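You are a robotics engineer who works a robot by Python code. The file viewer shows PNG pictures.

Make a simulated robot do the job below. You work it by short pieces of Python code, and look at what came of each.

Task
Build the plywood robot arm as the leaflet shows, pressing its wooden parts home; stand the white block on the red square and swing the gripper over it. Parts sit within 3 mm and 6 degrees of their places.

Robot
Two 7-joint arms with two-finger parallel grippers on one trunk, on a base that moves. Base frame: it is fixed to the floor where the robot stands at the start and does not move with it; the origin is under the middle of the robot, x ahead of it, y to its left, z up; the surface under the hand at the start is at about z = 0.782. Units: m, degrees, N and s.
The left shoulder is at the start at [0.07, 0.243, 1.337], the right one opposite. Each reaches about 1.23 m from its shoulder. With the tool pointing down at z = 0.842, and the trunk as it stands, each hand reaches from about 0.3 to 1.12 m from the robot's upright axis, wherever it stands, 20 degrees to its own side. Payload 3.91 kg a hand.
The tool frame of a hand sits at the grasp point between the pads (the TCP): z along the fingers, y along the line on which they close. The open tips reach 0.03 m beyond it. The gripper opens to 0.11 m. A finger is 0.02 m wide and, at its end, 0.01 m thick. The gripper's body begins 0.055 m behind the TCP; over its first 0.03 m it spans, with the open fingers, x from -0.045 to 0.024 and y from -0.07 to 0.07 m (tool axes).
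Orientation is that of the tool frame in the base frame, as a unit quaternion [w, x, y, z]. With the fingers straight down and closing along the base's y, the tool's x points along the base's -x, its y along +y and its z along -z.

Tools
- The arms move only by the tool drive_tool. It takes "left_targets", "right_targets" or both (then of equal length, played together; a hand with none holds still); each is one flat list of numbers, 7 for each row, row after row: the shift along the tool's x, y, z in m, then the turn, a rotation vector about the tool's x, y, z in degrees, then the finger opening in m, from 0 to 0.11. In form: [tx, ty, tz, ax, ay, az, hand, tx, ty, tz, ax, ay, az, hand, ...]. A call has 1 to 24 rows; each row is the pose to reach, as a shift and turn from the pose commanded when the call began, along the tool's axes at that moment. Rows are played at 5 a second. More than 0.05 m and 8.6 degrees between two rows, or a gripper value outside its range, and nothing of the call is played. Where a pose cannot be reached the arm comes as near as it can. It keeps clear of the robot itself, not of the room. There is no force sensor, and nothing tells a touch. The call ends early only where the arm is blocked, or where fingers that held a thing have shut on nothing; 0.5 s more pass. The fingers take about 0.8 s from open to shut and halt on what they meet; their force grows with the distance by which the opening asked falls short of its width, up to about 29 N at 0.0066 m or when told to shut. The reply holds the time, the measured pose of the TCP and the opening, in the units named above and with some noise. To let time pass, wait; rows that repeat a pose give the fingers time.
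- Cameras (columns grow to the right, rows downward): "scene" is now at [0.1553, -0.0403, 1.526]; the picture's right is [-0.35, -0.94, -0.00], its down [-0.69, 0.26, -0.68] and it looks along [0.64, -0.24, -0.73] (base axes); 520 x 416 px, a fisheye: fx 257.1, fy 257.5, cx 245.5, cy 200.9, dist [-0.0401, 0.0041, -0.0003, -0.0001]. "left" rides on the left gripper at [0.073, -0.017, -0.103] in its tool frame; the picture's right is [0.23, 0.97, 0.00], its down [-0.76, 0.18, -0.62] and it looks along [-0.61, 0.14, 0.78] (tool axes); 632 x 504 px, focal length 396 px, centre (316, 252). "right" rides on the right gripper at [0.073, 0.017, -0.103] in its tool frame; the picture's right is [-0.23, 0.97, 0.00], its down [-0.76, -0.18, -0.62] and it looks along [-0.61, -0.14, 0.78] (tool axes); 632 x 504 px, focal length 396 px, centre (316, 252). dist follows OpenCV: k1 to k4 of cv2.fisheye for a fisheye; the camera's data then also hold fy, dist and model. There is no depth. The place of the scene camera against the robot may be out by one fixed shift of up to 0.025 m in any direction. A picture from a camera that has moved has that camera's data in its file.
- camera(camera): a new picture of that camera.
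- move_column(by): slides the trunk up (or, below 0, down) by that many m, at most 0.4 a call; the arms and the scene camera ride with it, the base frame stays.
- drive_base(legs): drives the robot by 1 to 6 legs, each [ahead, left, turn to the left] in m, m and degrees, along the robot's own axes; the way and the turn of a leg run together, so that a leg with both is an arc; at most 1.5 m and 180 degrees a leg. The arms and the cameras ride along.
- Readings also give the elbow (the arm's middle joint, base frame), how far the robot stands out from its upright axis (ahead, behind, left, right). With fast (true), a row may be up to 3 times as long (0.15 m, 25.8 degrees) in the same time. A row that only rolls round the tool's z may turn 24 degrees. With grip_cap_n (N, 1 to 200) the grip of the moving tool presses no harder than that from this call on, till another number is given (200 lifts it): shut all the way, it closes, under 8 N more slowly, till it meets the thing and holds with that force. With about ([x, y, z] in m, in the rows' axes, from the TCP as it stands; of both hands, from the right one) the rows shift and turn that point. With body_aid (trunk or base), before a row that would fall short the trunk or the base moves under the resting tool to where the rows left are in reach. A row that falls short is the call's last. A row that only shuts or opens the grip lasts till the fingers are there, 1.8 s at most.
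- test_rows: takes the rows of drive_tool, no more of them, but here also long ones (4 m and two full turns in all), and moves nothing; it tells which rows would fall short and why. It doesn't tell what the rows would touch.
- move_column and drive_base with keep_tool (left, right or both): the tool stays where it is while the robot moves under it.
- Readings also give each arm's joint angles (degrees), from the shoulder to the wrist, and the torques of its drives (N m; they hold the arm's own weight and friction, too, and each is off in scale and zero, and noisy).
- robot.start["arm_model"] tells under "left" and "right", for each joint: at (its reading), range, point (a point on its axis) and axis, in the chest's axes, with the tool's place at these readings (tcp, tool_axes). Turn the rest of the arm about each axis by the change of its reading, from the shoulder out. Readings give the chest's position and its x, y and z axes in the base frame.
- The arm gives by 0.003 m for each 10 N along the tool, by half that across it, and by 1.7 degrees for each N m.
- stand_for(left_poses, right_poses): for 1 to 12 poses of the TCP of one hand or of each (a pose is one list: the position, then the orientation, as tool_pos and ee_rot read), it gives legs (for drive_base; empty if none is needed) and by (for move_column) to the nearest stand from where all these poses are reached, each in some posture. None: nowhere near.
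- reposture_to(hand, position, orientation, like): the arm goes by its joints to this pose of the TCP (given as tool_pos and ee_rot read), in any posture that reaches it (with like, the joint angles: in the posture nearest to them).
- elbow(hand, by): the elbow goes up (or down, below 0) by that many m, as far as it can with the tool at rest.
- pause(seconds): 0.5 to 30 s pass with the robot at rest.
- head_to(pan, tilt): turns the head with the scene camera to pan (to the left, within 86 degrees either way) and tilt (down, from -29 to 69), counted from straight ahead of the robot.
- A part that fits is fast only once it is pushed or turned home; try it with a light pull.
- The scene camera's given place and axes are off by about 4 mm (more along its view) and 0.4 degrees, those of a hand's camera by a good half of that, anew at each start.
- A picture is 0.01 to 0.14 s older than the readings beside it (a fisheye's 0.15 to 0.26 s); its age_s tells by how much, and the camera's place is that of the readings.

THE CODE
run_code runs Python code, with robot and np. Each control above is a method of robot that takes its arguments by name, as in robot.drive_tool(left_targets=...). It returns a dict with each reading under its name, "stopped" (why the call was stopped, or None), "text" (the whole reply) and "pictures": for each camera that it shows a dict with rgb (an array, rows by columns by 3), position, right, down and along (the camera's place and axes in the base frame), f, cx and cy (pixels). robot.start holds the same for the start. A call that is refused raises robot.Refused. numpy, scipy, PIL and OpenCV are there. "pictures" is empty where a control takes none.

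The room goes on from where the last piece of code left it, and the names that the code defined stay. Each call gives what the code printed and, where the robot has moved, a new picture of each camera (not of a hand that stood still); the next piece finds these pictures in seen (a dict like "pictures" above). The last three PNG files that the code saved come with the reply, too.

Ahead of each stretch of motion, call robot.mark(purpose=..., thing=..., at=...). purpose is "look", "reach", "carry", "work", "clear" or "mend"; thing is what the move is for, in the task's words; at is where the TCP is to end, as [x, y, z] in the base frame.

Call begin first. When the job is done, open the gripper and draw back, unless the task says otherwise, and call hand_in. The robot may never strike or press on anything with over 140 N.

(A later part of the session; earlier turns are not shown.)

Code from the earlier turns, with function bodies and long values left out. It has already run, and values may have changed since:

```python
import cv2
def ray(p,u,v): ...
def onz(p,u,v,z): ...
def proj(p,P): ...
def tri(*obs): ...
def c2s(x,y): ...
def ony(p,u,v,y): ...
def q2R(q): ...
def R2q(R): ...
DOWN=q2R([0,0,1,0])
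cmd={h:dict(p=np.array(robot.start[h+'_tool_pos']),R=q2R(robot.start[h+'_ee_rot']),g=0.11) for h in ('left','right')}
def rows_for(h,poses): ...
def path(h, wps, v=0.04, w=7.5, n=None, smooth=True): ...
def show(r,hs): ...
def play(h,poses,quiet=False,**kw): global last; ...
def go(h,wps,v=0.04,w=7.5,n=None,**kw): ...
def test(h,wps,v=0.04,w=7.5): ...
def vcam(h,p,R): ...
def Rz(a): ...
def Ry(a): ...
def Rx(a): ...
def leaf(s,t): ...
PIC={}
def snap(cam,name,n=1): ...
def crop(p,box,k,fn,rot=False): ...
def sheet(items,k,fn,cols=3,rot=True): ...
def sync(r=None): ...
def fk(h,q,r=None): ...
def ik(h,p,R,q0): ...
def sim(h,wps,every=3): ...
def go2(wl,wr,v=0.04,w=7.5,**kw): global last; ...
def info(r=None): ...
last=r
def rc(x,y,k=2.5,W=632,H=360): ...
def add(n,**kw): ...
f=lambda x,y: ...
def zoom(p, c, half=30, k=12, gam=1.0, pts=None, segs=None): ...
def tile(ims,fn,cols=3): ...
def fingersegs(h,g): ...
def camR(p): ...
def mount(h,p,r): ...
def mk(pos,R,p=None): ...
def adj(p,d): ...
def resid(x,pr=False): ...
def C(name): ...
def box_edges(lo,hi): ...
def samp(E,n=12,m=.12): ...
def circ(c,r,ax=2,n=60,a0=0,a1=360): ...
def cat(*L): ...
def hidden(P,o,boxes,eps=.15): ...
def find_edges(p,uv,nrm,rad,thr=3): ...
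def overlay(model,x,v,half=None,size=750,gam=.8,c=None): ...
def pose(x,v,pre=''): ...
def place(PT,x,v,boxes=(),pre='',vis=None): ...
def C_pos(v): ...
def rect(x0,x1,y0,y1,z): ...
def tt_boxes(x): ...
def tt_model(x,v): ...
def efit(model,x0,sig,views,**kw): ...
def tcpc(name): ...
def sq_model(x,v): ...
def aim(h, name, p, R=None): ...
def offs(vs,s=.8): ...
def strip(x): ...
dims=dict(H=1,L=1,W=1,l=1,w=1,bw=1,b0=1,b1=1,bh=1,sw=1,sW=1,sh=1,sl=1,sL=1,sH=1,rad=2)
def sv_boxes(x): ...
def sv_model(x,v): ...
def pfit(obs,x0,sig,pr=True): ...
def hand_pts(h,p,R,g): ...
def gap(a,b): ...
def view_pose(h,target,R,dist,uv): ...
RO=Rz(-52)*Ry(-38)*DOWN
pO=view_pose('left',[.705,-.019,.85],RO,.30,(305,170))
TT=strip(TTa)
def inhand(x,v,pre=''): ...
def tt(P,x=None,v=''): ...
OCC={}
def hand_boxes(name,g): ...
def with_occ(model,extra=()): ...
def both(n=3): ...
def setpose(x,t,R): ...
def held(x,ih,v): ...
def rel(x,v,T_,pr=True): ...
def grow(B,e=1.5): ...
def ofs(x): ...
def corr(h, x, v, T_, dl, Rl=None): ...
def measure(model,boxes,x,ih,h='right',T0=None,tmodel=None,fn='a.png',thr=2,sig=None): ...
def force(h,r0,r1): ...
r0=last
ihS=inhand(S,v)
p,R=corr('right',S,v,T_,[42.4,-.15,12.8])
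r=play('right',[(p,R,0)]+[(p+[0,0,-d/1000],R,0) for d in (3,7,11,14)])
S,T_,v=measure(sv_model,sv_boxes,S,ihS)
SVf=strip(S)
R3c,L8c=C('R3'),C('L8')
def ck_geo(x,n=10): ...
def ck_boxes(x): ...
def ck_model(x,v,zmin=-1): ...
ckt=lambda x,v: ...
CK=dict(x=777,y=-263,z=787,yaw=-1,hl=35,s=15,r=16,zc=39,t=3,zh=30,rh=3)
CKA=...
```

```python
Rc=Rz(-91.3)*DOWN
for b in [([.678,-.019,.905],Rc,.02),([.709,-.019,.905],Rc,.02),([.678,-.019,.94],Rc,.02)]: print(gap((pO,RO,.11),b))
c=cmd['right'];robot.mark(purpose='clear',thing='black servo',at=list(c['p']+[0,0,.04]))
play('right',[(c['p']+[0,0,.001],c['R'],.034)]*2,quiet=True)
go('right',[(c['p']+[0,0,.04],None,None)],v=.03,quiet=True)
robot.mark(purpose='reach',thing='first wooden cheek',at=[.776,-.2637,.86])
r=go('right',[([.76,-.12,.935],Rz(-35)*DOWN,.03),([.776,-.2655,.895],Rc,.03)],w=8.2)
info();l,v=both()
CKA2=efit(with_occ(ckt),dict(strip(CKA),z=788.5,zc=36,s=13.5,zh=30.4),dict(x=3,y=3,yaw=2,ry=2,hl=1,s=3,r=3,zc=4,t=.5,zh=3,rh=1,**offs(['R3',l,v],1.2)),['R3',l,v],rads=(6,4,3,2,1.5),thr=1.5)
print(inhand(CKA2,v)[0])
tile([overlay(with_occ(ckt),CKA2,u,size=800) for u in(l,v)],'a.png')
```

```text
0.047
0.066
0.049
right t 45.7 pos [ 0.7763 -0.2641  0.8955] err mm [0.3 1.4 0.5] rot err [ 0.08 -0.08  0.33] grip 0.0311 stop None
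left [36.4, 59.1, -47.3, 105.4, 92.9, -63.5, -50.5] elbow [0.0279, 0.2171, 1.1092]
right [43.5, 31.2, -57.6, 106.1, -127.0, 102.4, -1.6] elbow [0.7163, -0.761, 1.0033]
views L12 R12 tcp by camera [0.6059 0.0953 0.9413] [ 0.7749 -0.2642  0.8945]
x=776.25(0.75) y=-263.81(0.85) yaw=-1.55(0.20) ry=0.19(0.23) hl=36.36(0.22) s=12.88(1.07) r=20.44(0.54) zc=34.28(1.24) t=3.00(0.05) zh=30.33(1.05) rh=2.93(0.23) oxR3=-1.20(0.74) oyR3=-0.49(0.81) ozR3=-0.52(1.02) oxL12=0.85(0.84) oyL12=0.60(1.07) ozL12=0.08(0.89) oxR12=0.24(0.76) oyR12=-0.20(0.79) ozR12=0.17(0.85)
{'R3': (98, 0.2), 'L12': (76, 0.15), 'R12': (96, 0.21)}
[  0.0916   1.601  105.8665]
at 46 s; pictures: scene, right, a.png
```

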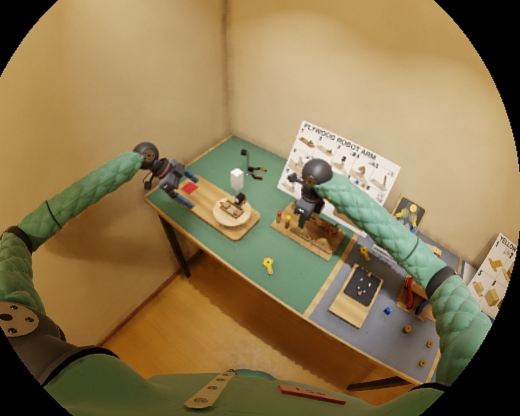

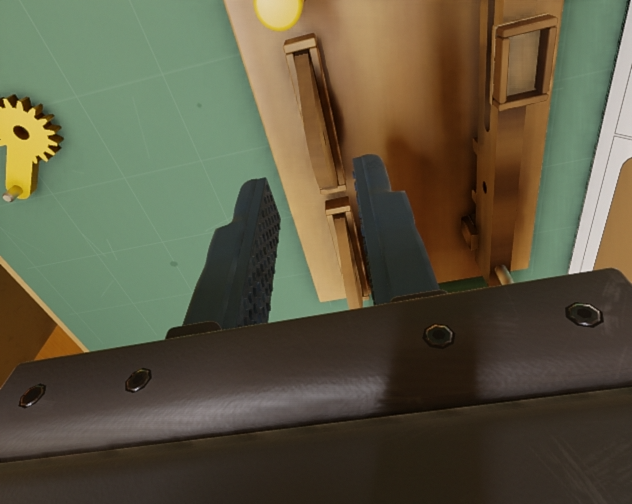

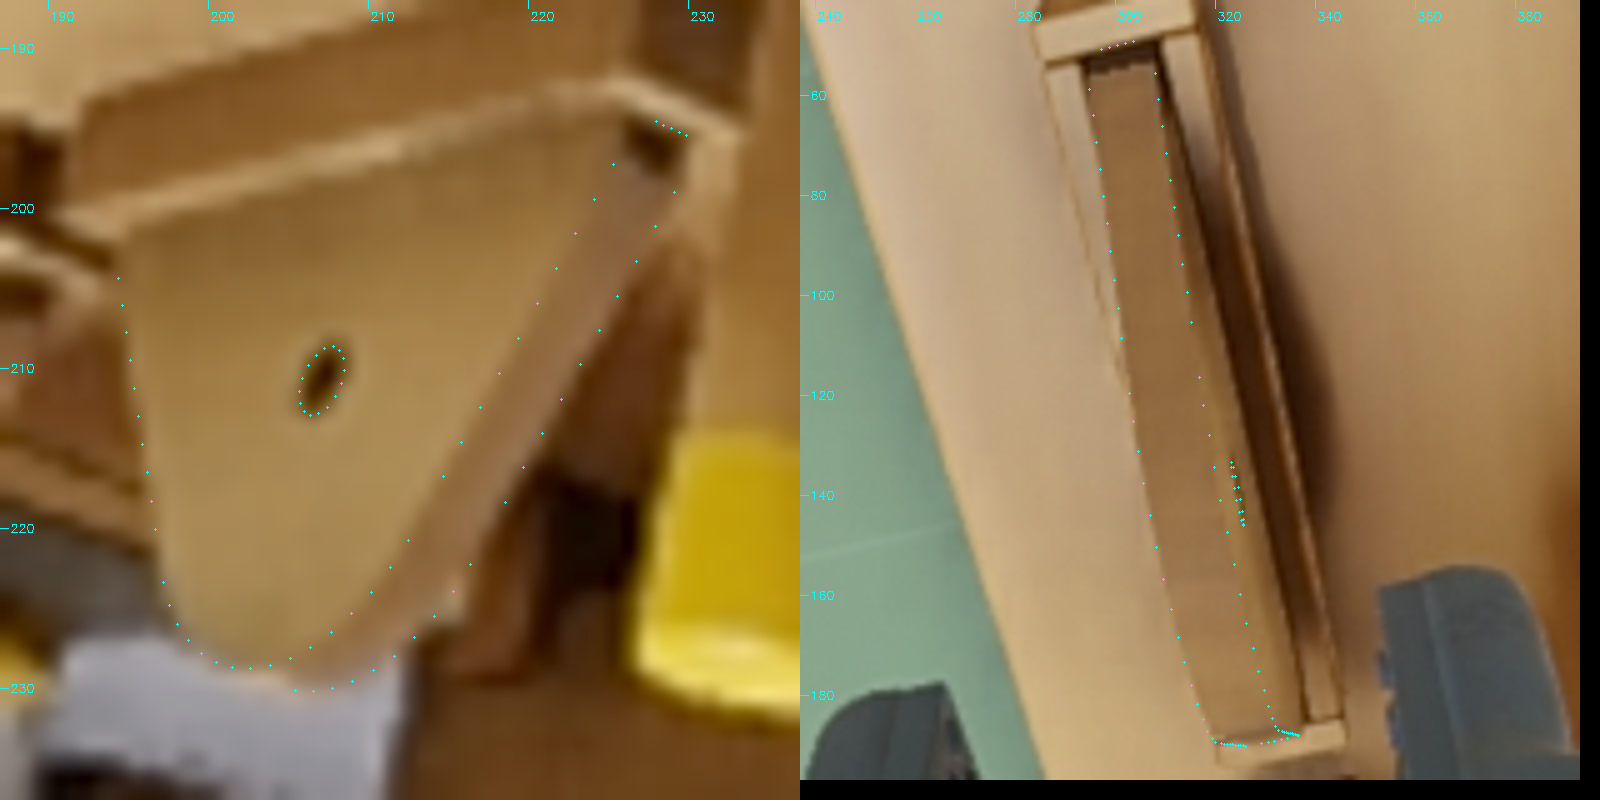

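```python
ckt=lambda x,v:ck_model(x,v,14)
vs=['R3',l,v]
CKA2=efit(with_occ(ckt),dict(CKA2,hl=35,s=15.5),dict(x=3,y=3,yaw=2,ry=2,hl=.2,s=1,r=2,zc=3,t=.5,zh=3,rh=1,**offs(vs,1.2)),vs,rads=(1.5,1.5),thr=1.5)
t,Rk=pose(CKA2,v);p,R=aim('right',v,(t+[0,0,72])/1000,Rz(-90+CKA2['yaw'])*DOWN)
r=go('right',[(p,R,.018)],v=.02)
l,v=both();vs=['R3','L12','R12',v]
CKA3=efit(with_occ(ckt),CKA2,dict(x=3,y=3,yaw=2,ry=2,hl=.2,s=1,r=2,zc=3,t=.5,zh=3,rh=1,**offs(vs,1.2)),vs,rads=(3,2,1.5),thr=1.5)
print(inhand(CKA3,v)[0])
tile([overlay(with_occ(ckt),CKA3,u,size=800) for u in(l,v)],'a.png')
```

```text
x=776.08(0.74) y=-264.03(0.80) yaw=-1.80(0.19) ry=0.41(0.22) hl=35.04(0.14) s=15.71(0.70) r=19.89(0.55) zc=34.38(1.00) t=3.01(0.04) zh=30.06(0.80) rh=2.76(0.24) oxR3=-1.25(0.74) oyR3=-0.58(0.79) ozR3=0.05(1.00) oxL12=1.02(0.83) oyL12=0.60(1.05) ozL12=0.38(0.71) oxR12=0.11(0.74) oyR12=-0.14(0.79) ozR12=-0.42(0.82)
{'R3': (98, 0.12), 'L12': (76, 0.13), 'R12': (96, 0.26)}
right t 46.7 pos [ 0.7785 -0.2632  0.86  ] err mm [ 1.2  2.3 -0.5] rot err [-0.11  0.02  0.11] grip 0.018 stop None
views L13 R13 tcp by camera [0.6061 0.0949 0.9413] [ 0.7769 -0.265   0.8587]
x=776.19(0.63) y=-263.77(0.69) yaw=-1.87(0.15) ry=0.30(0.18) hl=35.12(0.14) s=15.65(0.69) r=20.32(0.49) zc=34.65(0.92) t=2.97(0.04) zh=30.75(0.73) rh=2.64(0.22) oxR3=-1.57(0.65) oyR3=-0.81(0.68) ozR3=0.28(0.96) oxL12=0.80(0.79) oyL12=0.54(1.05) ozL12=-0.13(0.67) oxR12=0.08(0.63) oyR12=-0.53(0.68) ozR12=-0.73(0.75) oxR13=0.58(0.63) oyR13=0.72(0.68) ozR13=0.66(0.73)
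{'R3': (98, 0.17), 'L12': (76, 0.15), 'R12': (96, 0.25), 'R13': (80, 0.21)}
[ 2.2877 -0.1468 69.5677]
at 47 s; pictures: scene, right, a.png
```

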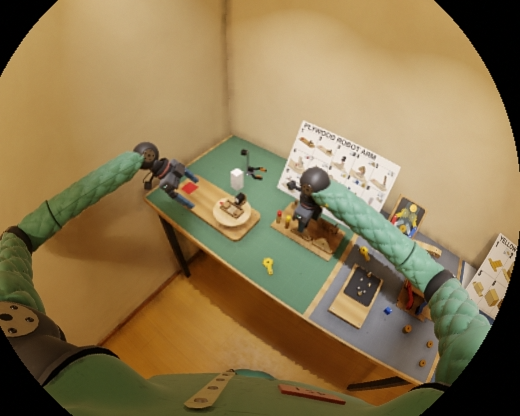

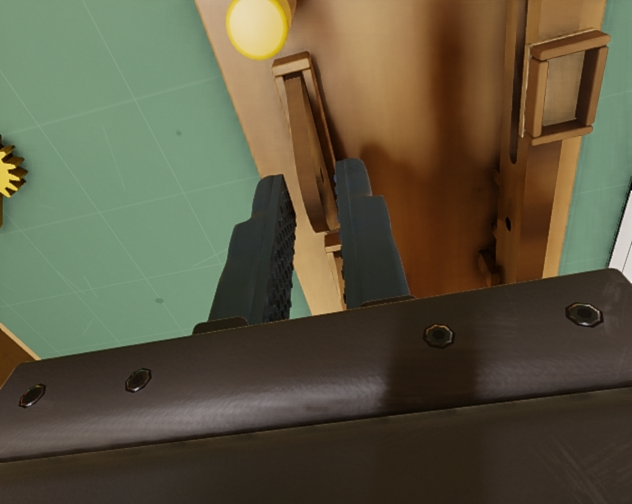

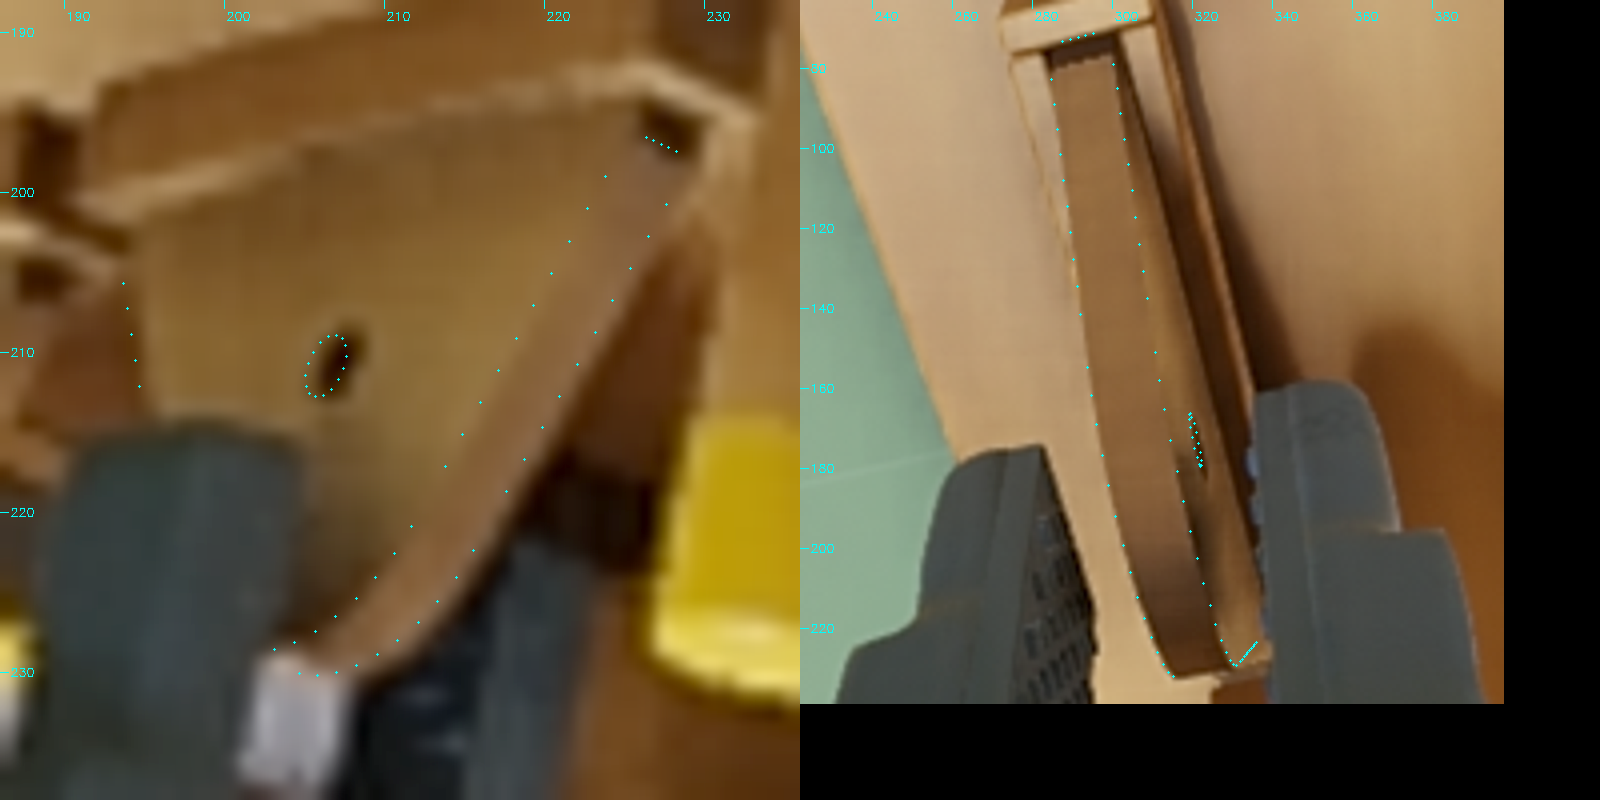

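```python
CK=strip(CKA3);CK.update(hl=35,t=3)
c=cmd['right'];pgA=c['p']+[0,.0015,.002];RgA=c['R']
r=play('right',[(pgA,RgA,.014),(pgA,RgA,0)])
Rt=Rz(TT['yaw']-90)*DOWN;BI=np.array([0,-.0022,0]);ph=tt([15,0,72+17])+BI
robot.mark(purpose='carry',thing='first wooden cheek',at=list(tt([15.6,0,72])))
r=play('right',[(pgA+[0,0,.006],RgA,0)]+path('right',[(pgA+[0,0,.05],None,None),(pgA+[-.025,.02,.085],None,None),(ph+[-.006,-.04,.025],Rt,None),(ph+[-.002,0,.015],Rt,None),(ph,Rt,None)],v=.035))
ihC=(np.array([0.5,0,71.6]),(Rz(-90)*DOWN).inv())
FIX=[(*pose(SVf,''),sv_boxes(SVf))]
S,T_,v=measure(ck_model,ck_boxes,CK,ihC,thr=1.5,sig=dict(x=2,y=2,z=2,yaw=.5,rx=1,ry=.5,hl=.3,s=1,r=1,zc=1,zh=1))
```

```text
right t 47.3 pos [ 0.7767 -0.2624  0.8623] err mm [-0.6  1.6 -0.2] rot err [-0.27  0.03  0.11] grip 0.0047 stop None
right t 50.3 pos [ 0.7081 -0.0191  0.9218] err mm [-0.4  2.5 -0.7] rot err [-0.32  0.01 -0.01] grip 0.0047 stop None
views L14 R14 tcp by camera [0.6058 0.0947 0.9416] [ 0.7077 -0.0189  0.921 ]
yaw=-1.09(0.11) oxL14=-1.09(0.25) oyL14=0.48(0.25) ozL14=0.02(0.19) oxR14=0.04(0.06) oyR14=0.29(0.06) ozR14=2.09(0.18)
{'L14': (296, 0.37), 'R14': (196, 0.43)}
x=707.43(0.20) y=-19.08(0.21) z=849.81(0.34) yaw=-1.56(0.29) rx=-0.65(0.47) ry=0.39(0.20) hl=34.94(0.18) s=15.89(0.46) r=20.24(0.57) zc=34.91(0.72) zh=30.74(0.43)
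{'L14': (99, 0.24), 'R14': (67, 0.39)}
R14 rel mm [13.95  0.09 16.28] rx ry yaw [-0.65  0.39 -0.47]
in hand [ 0.5091  0.0561 69.0596]
at 50 s; pictures: scene, right, a.png
```

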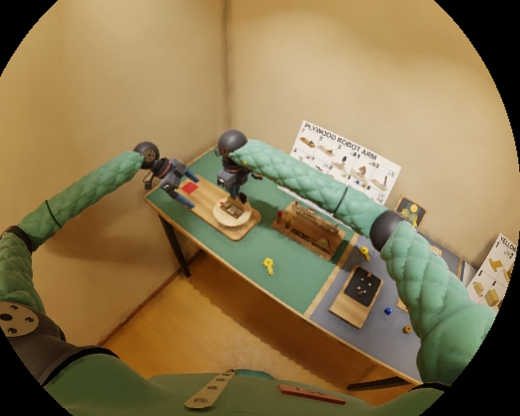

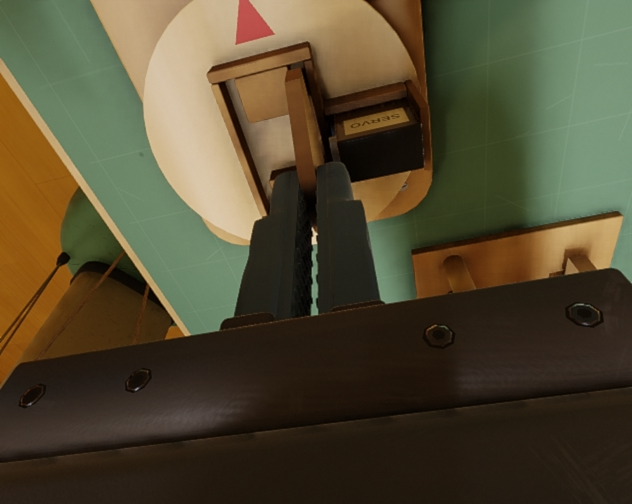

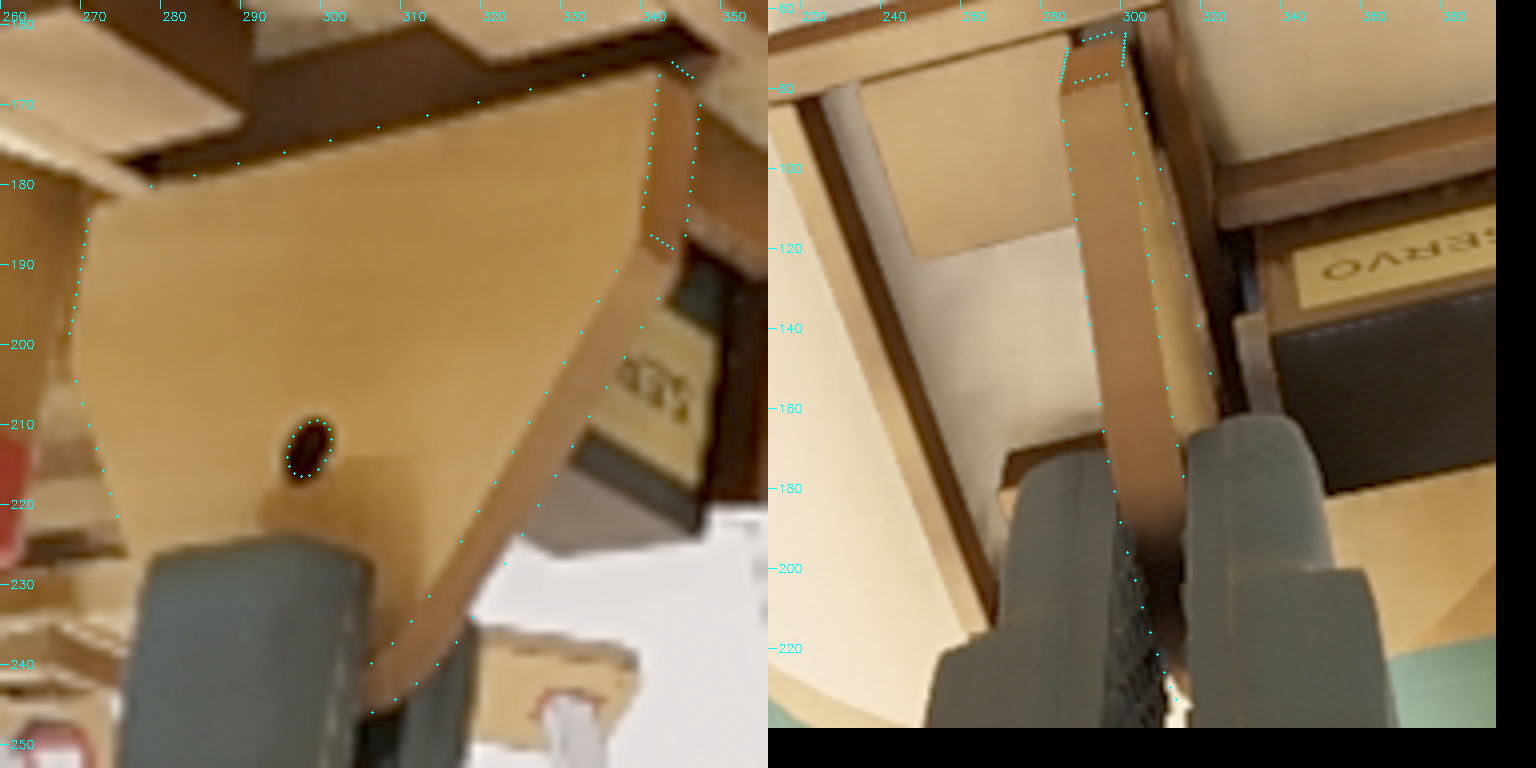

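```python
vs=['L14','R14']
mt=with_occ(tt_model,[(*pose(S,''),grow(ck_boxes(S)))]+FIX)
for init in (dict(),dict(ozR14=-1.3,oyR14=-1.),dict(ozR14=-1.3,oyR14=1.)):
    T_=efit(mt,dict(TT,**init),dict(yaw=1,**offs(vs,1.5)),vs,rads=(3,2.5,2,1.5,1.5))
ms=with_occ(ck_model,[(*pose(T_,''),tt_boxes(T_))]+FIX)
S=efit(ms,dict(S,**ofs(T_),z=851,zh=30,zc=34,s=16),dict(x=2,y=2,z=2,yaw=.5,rx=1,ry=.5,hl=.3,s=1,r=1,zc=1,zh=1),vs,rads=(1.5,1.5,1.2),thr=1.5);rel(S,v,T_);print(inhand(S,v)[0])
tile([overlay(ms,S,u,size=800,gam=.6) for u in vs]+[overlay(mt,T_,'R14',half=100,size=800,c=(290,130))],'a.png',3)
```

```text
yaw=-1.10(0.11) oxL14=-1.08(0.25) oyL14=0.47(0.25) ozL14=0.02(0.19) oxR14=0.05(0.06) oyR14=0.29(0.06) ozR14=2.09(0.18)
{'L14': (299, 0.37), 'R14': (198, 0.43)}
yaw=-1.92(0.11) oxL14=-1.21(0.24) oyL14=0.45(0.25) ozL14=0.01(0.19) oxR14=0.97(0.06) oyR14=-0.85(0.08) ozR14=-2.79(0.26)
{'L14': (300, 0.43), 'R14': (168, 0.26)}
yaw=-1.11(0.11) oxL14=-1.09(0.25) oyL14=0.47(0.25) ozL14=0.02(0.19) oxR14=0.05(0.06) oyR14=0.29(0.06) ozR14=2.05(0.18)
{'L14': (299, 0.37), 'R14': (197, 0.42)}
x=707.31(0.15) y=-18.98(0.18) z=850.76(0.20) yaw=-1.49(0.24) rx=-0.10(0.42) ry=0.59(0.17) hl=34.66(0.16) s=16.11(0.34) r=20.08(0.54) zc=34.21(0.71) zh=29.97(0.38)
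{'L14': (102, 0.13), 'R14': (67, 0.32)}
R14 rel mm [13.83  0.19 17.24] rx ry yaw [-0.1   0.59 -0.39]
[ 0.5904 -0.0634 68.1359]
at 50 s; pictures: none, as the robot has not moved
```

```python
def arrow(x): return [([0,x['a1'],x['az']],[x['aw'],x['a0'],x['az']]),([x['aw'],x['a0'],x['az']],[-x['aw'],x['a0'],x['az']]),([-x['aw'],x['a0'],x['az']],[0,x['a1'],x['az']])]
def tt_coarse(x,v): return place(cat(samp(arrow(x),12),circ([0,0,0],x['rad'],n=120)),x,v,tt_boxes(x))
def tt_model(x,v):
    H=x['H'];L,W,l,w=x['L'],x['W'],x['l'],x['w'];B=tt_boxes(x)
    E=box_edges([-W,-L,0],[W,L,H])[:8]+box_edges([-w,-l,0],[w,l,H])[:8]
    for b in B[4:6]: E+=box_edges(*b)[:8]
    for b in B[6:8]: E+=box_edges(*b)[:4]
    E+=box_edges(*B[8])[4:]
    return place(cat(samp(E,10),samp(arrow(x),15),circ([0,0,0],x['rad'],n=120)),x,v,B)
TT.update(a1=64.7,a0=46.2,aw=9,az=.2)
vs=['L4','L5','L8','R10','R11','R14']
for u,hs in (('R10',847),('R11',833.7)): OCC[u]=OCC[u]+[(np.array([735.5,-20.5,hs]),Rz(-1.3),grow(sv_boxes(SVf),2))]
OCC['R14']=OCC['R14']+[(*pose(S,''),grow(ck_boxes(S)))]+FIX
x0=dict(TT,yaw=-1.28,yaw_L4=44.96,yaw_L5=45.06,yaw_R11=-.6,yaw_R14=-.6,oxR10=-.95,oyR10=-1.16,ozR10=-1.25,oxR11=-1.28,oyR11=-.93,ozR11=-1.53,oxR14=.97,oyR14=-.85,ozR14=-2.8)
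Tc=efit(with_occ(tt_coarse),x0,dict(a1=2,a0=2,aw=2),['L4','L8'])
for u in vs[3:]: efit(with_occ(tt_coarse),dict(strip(Tc)),dict(yaw=2,**offs([u],3)),[u],rads=(8,4,2,1.5))
Ta=efit(with_occ(tt_model),Tc,dict(yaw=1,yaw_L4=1,yaw_L5=1,yaw_R11=1,yaw_R14=1,a1=2,a0=2,aw=2,az=.3,**dims,**offs(vs,.7)),vs,rads=(1.5,1.5,1.2))
TT=dict(strip(Ta),yaw=Ta['yaw']+Ta['yaw_R14'])
tile([overlay(with_occ(tt_model),Ta,'R14',half=150,size=1200,c=(290,130))],'a.png',3)
```

```text
a1=65.27(0.48) a0=46.16(0.11) aw=8.93(0.24)
{'L4': (122, 0.27), 'L8': (142, 0.33)}
yaw=-1.22(0.17) oxR10=-0.88(0.16) oyR10=-1.18(0.06) ozR10=-1.34(0.15)
{'R10': (72, 0.09)}
yaw=-1.83(0.17) oxR11=-1.21(0.16) oyR11=-0.93(0.05) ozR11=-1.64(0.13)
{'R11': (75, 0.12)}
yaw=-1.73(0.13) oxR14=-1.75(0.10) oyR14=-0.33(0.07) ozR14=-1.33(0.21)
{'R14': (92, 0.14)}
yaw=-1.32(0.06) yaw_L4=44.98(0.08) yaw_L5=45.12(0.08) yaw_R11=-0.60(0.07) yaw_R14=-0.64(0.14) a1=65.14(0.21) a0=46.11(0.08) aw=8.93(0.11) az=0.06(0.10) H=11.23(0.08) L=40.44(0.07) W=22.72(0.05) l=35.88(0.06) w=19.28(0.04) bw=11.89(0.03) b0=15.14(0.06) b1=15.35(0.06) bh=11.36(0.08) sw=10.68(0.06) sW=14.34(0.05) sh=11.48(0.14) sl=61.66(0.13) sL=65.18(0.19) sH=34.89(0.15) rad=68.78(0.10) oxL4=-0.19(0.07) oyL4=-0.05(0.10) ozL4=-0.09(0.27) oxL5=0.13(0.07) oyL5=0.06(0.10) ozL5=-0.17(0.20) oxL8=0.11(0.29) oyL8=0.25(0.31) ozL8=0.04(0.23) oxR10=-0.97(0.06) oyR10=-1.16(0.04) ozR10=-1.29(0.26) oxR11=-1.31(0.06) oyR11=-0.93(0.04) ozR11=-1.54(0.24) oxR14=1.01(0.08) oyR14=-0.82(0.13) ozR14=-2.79(0.36)
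{'L4': (465, 0.16), 'L5': (399, 0.28), 'L8': (417, 0.26), 'R10': (268, 0.17), 'R11': (269, 0.17), 'R14': (178, 0.25)}
at 50 s; pictures: a.png
```

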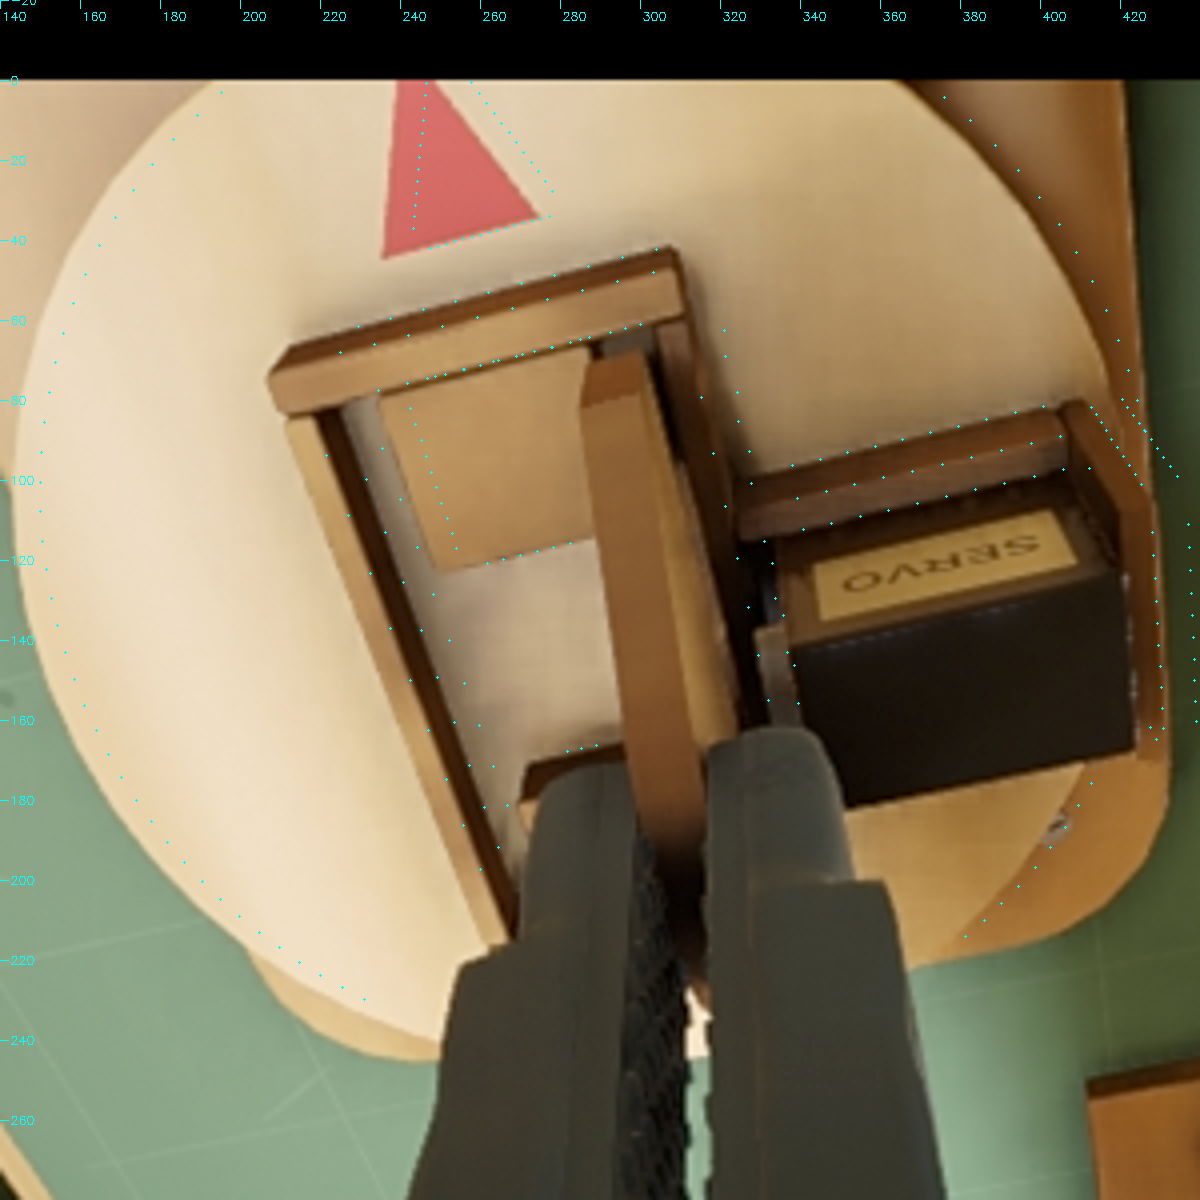

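```python
Tc.update(oxR14=-1.75,oyR14=-.33,ozR14=-1.33)
Ta=efit(with_occ(tt_model),Tc,dict(yaw=1,yaw_L4=1,yaw_L5=1,yaw_R11=1,yaw_R14=1,a1=2,a0=2,aw=2,az=.3,**dims,**offs(vs,.7)),vs,rads=(1.5,1.5,1.2))
TT=dict(strip(Ta),yaw=Ta['yaw']+Ta['yaw_R14'])
def overlay2(items,v,c,half,size=900,gam=.7):
    k=max(1,int(size/(2*half)));a=zoom(PIC[v],c,half,k,gam);x0,y0=int(c[0]-half),int(c[1]-half)
    for (m,x),col in zip(items,[(0,255,255),(0,255,0),(255,0,255)]):
        P,T,vis=m(x,v)
        for q in proj(C(v),P[vis]/1000): cv2.circle(a,(int((q[0]-x0)*k),int((q[1]-y0)*k)),1,col,-1)
    return a
def fit_tt(vs,occ):
    T_=efit(with_occ(tt_coarse,occ),TT,dict(yaw=2,**offs(vs,2)),vs,rads=(9,5,2.5,1.5),pr=False)
    return efit(with_occ(tt_model,occ),T_,dict(yaw=1,**offs(vs,1.5)),vs,rads=(1.5,1.5))
def measure(model,boxes,x,ih,h='right',fn='a.png',thr=1.5,sig=None,vs=None,rads=(2.5,1.5,1.2),half=(60,100),cz=15):
    vs=vs or both();v=vs[h=='right'];S=held(x,ih,v);occ=[(*pose(S,''),grow(boxes(S)))]+FIX
    T_=fit_tt(vs,occ)
    S=dict(S,**ofs(T_))
    for k in 'xyz': S[k]-=T_['o'+k+v]
    print('by grip: ',end='');rel(S,v,T_)
    ms=with_occ(model,[(*pose(T_,''),tt_boxes(T_))]+FIX)
    S=efit(ms,S,sig or dict(x=2,y=2,z=2,yaw=.5,rx=1,ry=.5),vs,rads=rads,thr=thr);rel(S,v,T_);print('in hand',inhand(S,v)[0])
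    tile([overlay2([(ms,S),(with_occ(tt_model,occ),T_)],u,proj(C(u),(pose(S,u)[0]+[0,0,cz])/1000)[0],half[u[0]==h[0].upper()]) for u in vs],fn,2);return S,T_,v
OCC['R14']=OCC['L14']
CK.update(zh=30,zc=34.2,r=20,s=16.1,hl=34.8)
S,T_,v=measure(ck_model,ck_boxes,CK,(np.array([0.5,0,71.6]),ihC[1]),vs=['L14','R14'],sig=dict(x=2,y=2,z=2,yaw=.5,rx=1,ry=.5,hl=.3,s=1,r=1,zc=1,zh=1))
```

```text
yaw=-1.33(0.06) yaw_L4=44.99(0.08) yaw_L5=45.13(0.08) yaw_R11=-0.59(0.07) yaw_R14=-0.47(0.10) a1=65.09(0.20) a0=46.08(0.08) aw=8.96(0.09) az=0.11(0.10) H=11.31(0.08) L=40.40(0.07) W=22.74(0.05) l=35.86(0.06) w=19.27(0.05) bw=11.87(0.03) b0=15.20(0.06) b1=15.36(0.06) bh=11.38(0.08) sw=10.69(0.06) sW=14.36(0.05) sh=11.48(0.14) sl=61.73(0.16) sL=65.00(0.16) sH=34.96(0.15) rad=68.78(0.10) oxL4=-0.19(0.07) oyL4=-0.06(0.10) ozL4=-0.09(0.27) oxL5=0.13(0.07) oyL5=0.04(0.10) ozL5=-0.19(0.20) oxL8=0.03(0.29) oyL8=0.29(0.31) ozL8=0.04(0.23) oxR10=-1.00(0.06) oyR10=-1.15(0.04) ozR10=-1.27(0.26) oxR11=-1.34(0.06) oyR11=-0.91(0.04) ozR11=-1.53(0.24) oxR14=-1.82(0.09) oyR14=-0.37(0.12) ozR14=-1.42(0.31)
{'L4': (465, 0.17), 'L5': (400, 0.29), 'L8': (422, 0.25), 'R10': (268, 0.17), 'R11': (269, 0.17), 'R14': (245, 0.18)}
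yaw=-1.84(0.07) oxL14=-1.19(0.23) oyL14=0.36(0.23) ozL14=-0.08(0.18) oxR14=-1.86(0.05) oyR14=-0.39(0.05) ozR14=-1.49(0.15)
{'L14': (344, 0.33), 'R14': (256, 0.18)}
by grip: R14 rel mm [15.76  0.99 17.32] rx ry yaw [-0.31  0.21 -0.09]
x=708.46(0.17) y=-19.78(0.18) z=850.13(0.20) yaw=-1.60(0.27) rx=0.08(0.40) ry=0.67(0.18) hl=34.96(0.16) s=16.07(0.35) r=19.94(0.56) zc=34.34(0.84) zh=29.99(0.36)
{'L14': (99, 0.12), 'R14': (58, 0.13)}
R14 rel mm [15.  -0.4 16.6] rx ry yaw [0.08 0.67 0.25]
in hand [-0.8875 -0.7622 72.3243]
at 50 s; pictures: a.png
```

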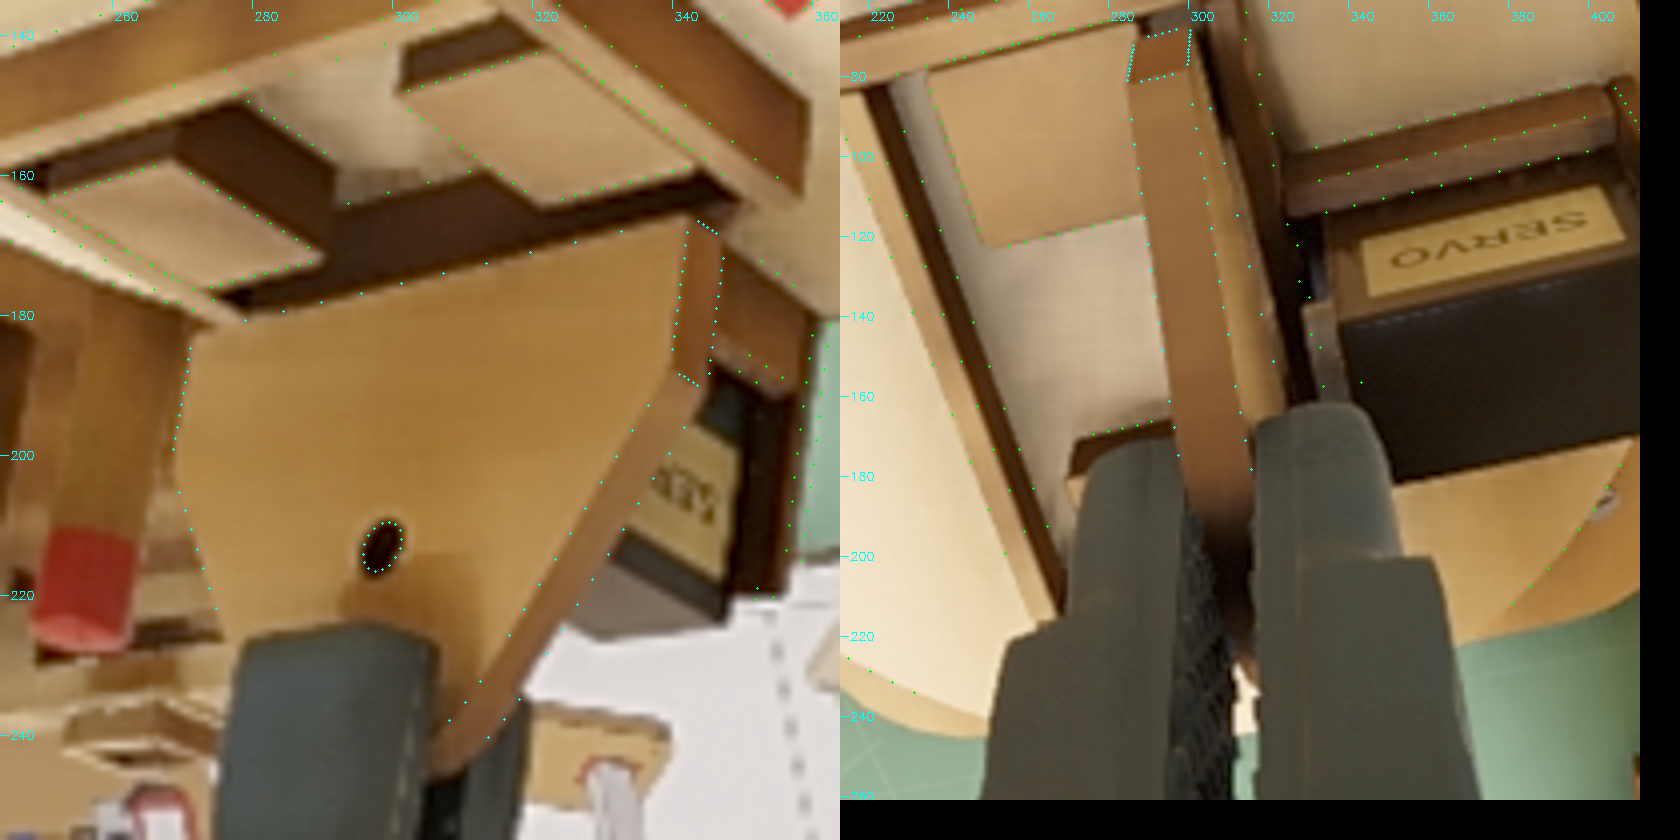

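```python
CK=strip(S);ihC=inhand(S,v);r0=last
p,R=corr('right',S,v,T_,[15.6,0.05,14.5],Ry(.2))
r=play('right',[(p,R,0)]+[(p+[0,0,-d/1000],R,0) for d in (1.5,4,8,12)])
force('right',r0,r)
S,T_,v=measure(ck_model,ck_boxes,CK,ihC)
```

```text
right t 52.5 pos [ 0.7071 -0.0189  0.9068] err mm [-1.4  2.2 -1.6] rot err [-0.   -0.09  0.07] grip 0.0047 stop None
dtorque [-0.92 -1.94  0.39  0.83  0.51 -0.07 -0.37] push N [-2.5  0.1  1. ]
views L15 R15 tcp by camera [0.6062 0.0949 0.9412] [ 0.7051 -0.019   0.9069]
yaw=-1.61(0.07) oxL15=-1.05(0.23) oyL15=0.04(0.24) ozL15=-0.17(0.19) oxR15=-3.47(0.05) oyR15=-0.42(0.05) ozR15=-1.49(0.14)
{'L15': (319, 0.31), 'R15': (249, 0.24)}
by grip: R15 rel mm [14.99 -0.09  2.57] rx ry yaw [ 0.39 -0.07 -0.13]
x=708.56(0.15) y=-19.47(0.19) z=836.12(0.17) yaw=-1.60(0.23) rx=0.02(0.42) ry=0.03(0.19)
{'L15': (71, 0.19), 'R15': (50, 0.23)}
R15 rel mm [15.09 -0.15  2.59] rx ry yaw [0.02 0.03 0.01]
in hand [-0.947  -0.6648 72.3049]
at 53 s; pictures: scene, right, a.png
```

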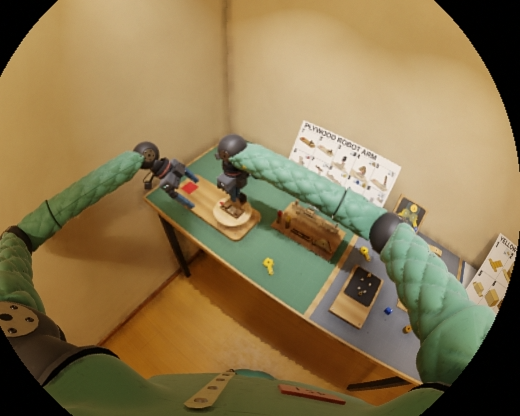

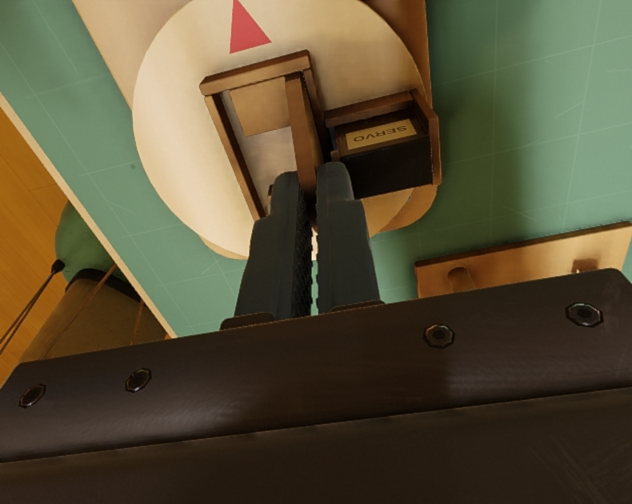

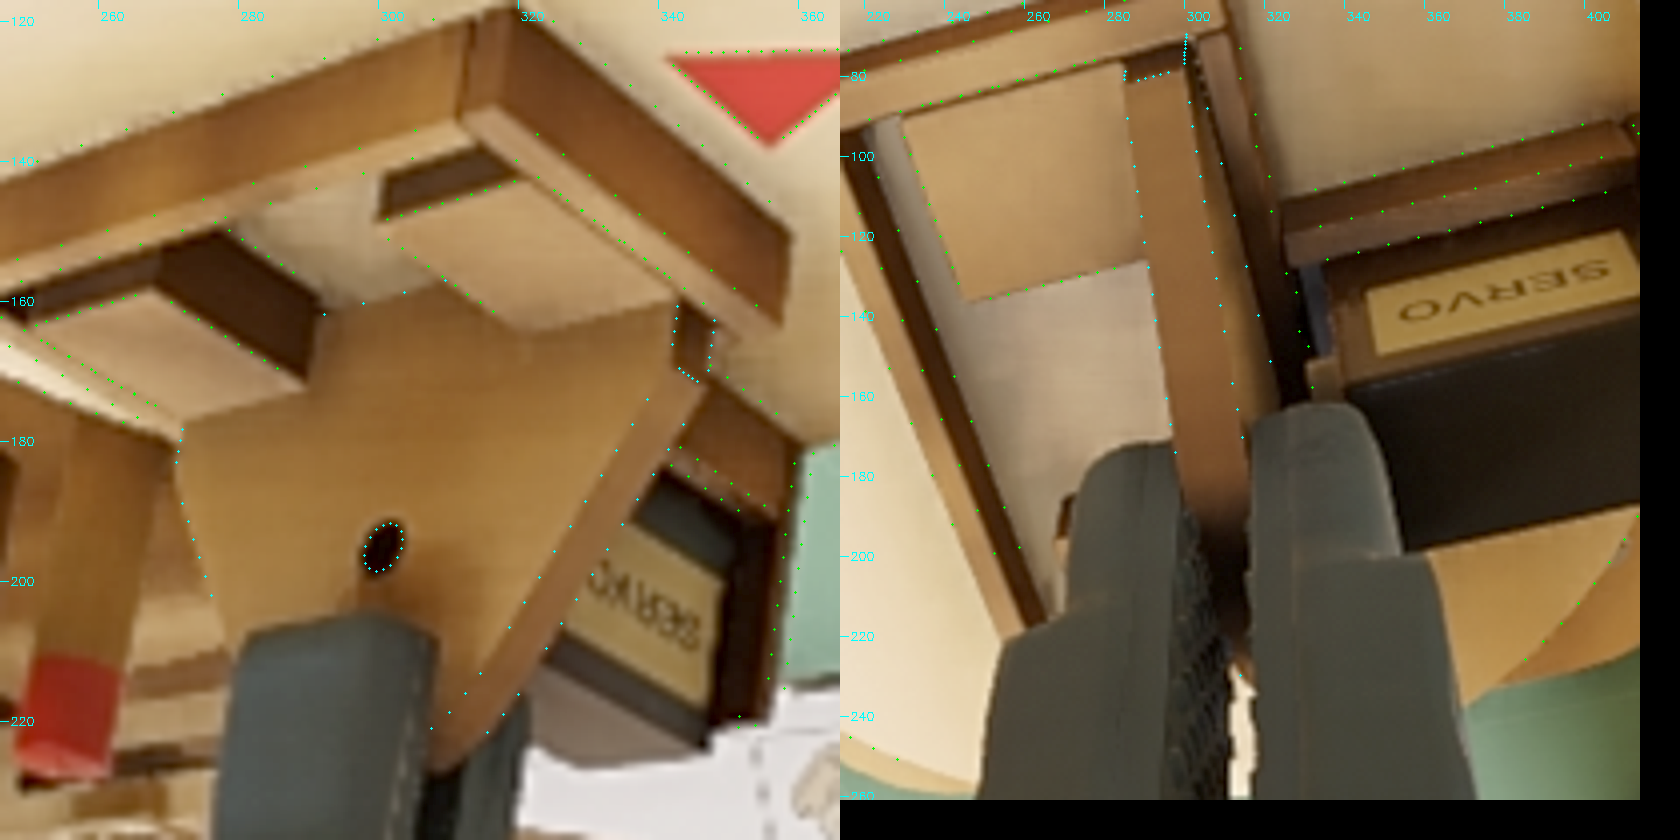

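```python
robot.mark(purpose='work',thing='first wooden cheek: press home',at=list(tt([15.6,0,72])))
r0=last;c=cmd['right'];pseat=c['p']+[.0004,0,-.0026];R=c['R']
r=play('right',[(pseat+[0,0,-d/1000],R,0) for d in (0,3,6,6)])
force('right',r0,r)
S,T_,v=measure(ck_model,ck_boxes,CK,ihC)
```

```text
right t 53.4 pos [ 0.7088 -0.0191  0.9046] err mm [-0.1  2.   4.8] rot err [ 0.08 -0.01  0.23] grip 0.0047 stop None
dtorque [-9.51  2.4  -5.75 -4.12 -0.37 -0.06  0.24] push N [  1.7   0.7 -14. ]
views L16 R16 tcp by camera [0.6055 0.0945 0.9417] [ 0.7063 -0.0185  0.9045]
yaw=-1.72(0.07) oxL16=-1.13(0.23) oyL16=0.16(0.23) ozL16=-0.14(0.18) oxR16=-2.57(0.05) oyR16=-0.38(0.05) ozR16=-1.31(0.13)
{'L16': (322, 0.29), 'R16': (247, 0.2)}
by grip: R16 rel mm [15.19  0.19 -0.05] rx ry yaw [ 0.28 -0.01 -0.03]
x=708.85(0.19) y=-19.10(0.20) z=833.61(0.17) yaw=-1.72(0.26) rx=0.08(0.43) ry=0.04(0.24)
{'L16': (64, 0.17), 'R16': (43, 0.23)}
R16 rel mm [15.37  0.26  0.09] rx ry yaw [ 0.08  0.04 -0.  ]
in hand [-0.8209 -0.5848 72.1837]
at 53 s; pictures: scene, a.png
```

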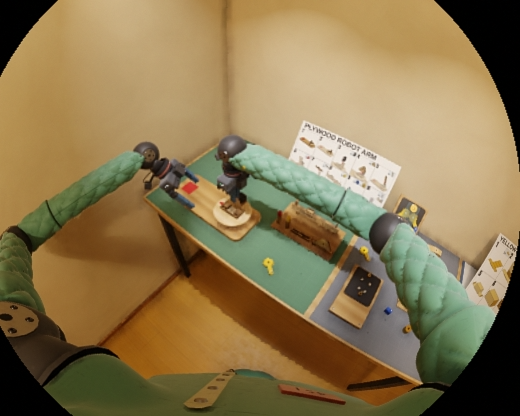

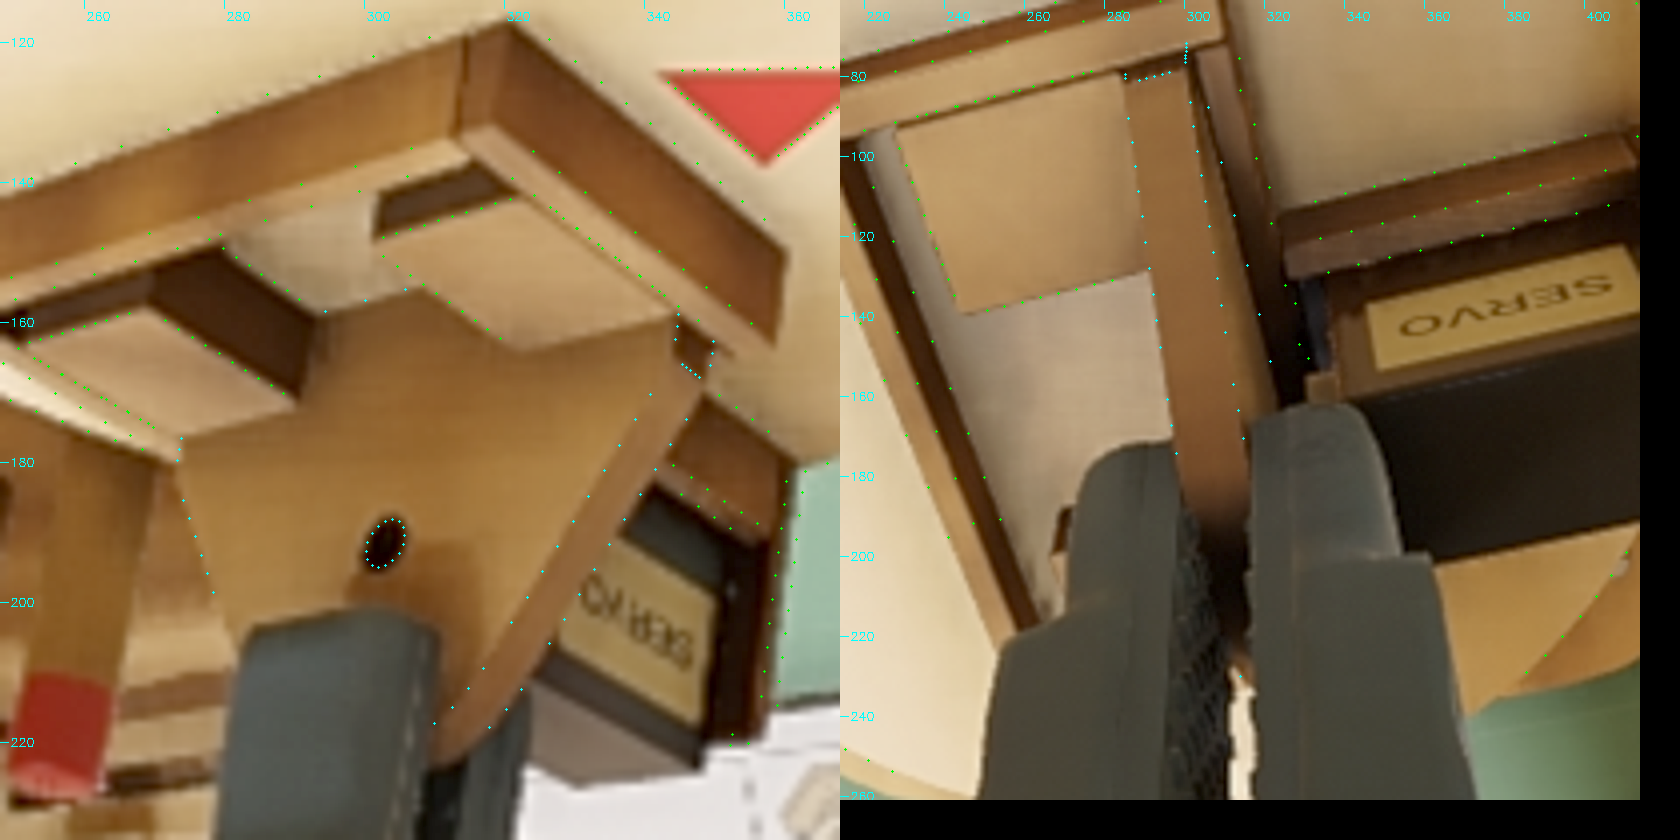

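```python
r=play('right',[(pseat+[0,0,d/1000],R,0) for d in (-1,2.2)])
force('right',r0,r)
S,T_,v=measure(ck_model,ck_boxes,CK,ihC)
```

```text
right t 54.0 pos [ 0.7089 -0.019   0.9046] err mm [-0.   2.1 -3.4] rot err [ 0.08 -0.01  0.07] grip 0.0047 stop None
dtorque [ 5.85  2.2   2.23  0.21 -0.85  0.15  0.31] push N [ 4.1 -0.3  4.7]
views L17 R17 tcp by camera [0.6065 0.0954 0.9399] [ 0.7064 -0.0185  0.9045]
yaw=-1.63(0.06) oxL17=-1.00(0.23) oyL17=0.20(0.23) ozL17=-0.64(0.18) oxR17=-2.62(0.05) oyR17=-0.41(0.05) ozR17=-1.30(0.13)
{'L17': (324, 0.27), 'R17': (250, 0.21)}
by grip: R17 rel mm [15.18  0.18 -0.05] rx ry yaw [ 0.21  0.08 -0.1 ]
x=708.86(0.19) y=-19.11(0.20) z=833.63(0.17) yaw=-1.71(0.26) rx=-0.04(0.43) ry=0.10(0.23)
{'L17': (65, 0.2), 'R17': (44, 0.2)}
R17 rel mm [15.38  0.23  0.11] rx ry yaw [-0.04  0.1  -0.08]
in hand [-0.8428 -0.5602 72.168 ]
at 54 s; pictures: scene, a.png
```

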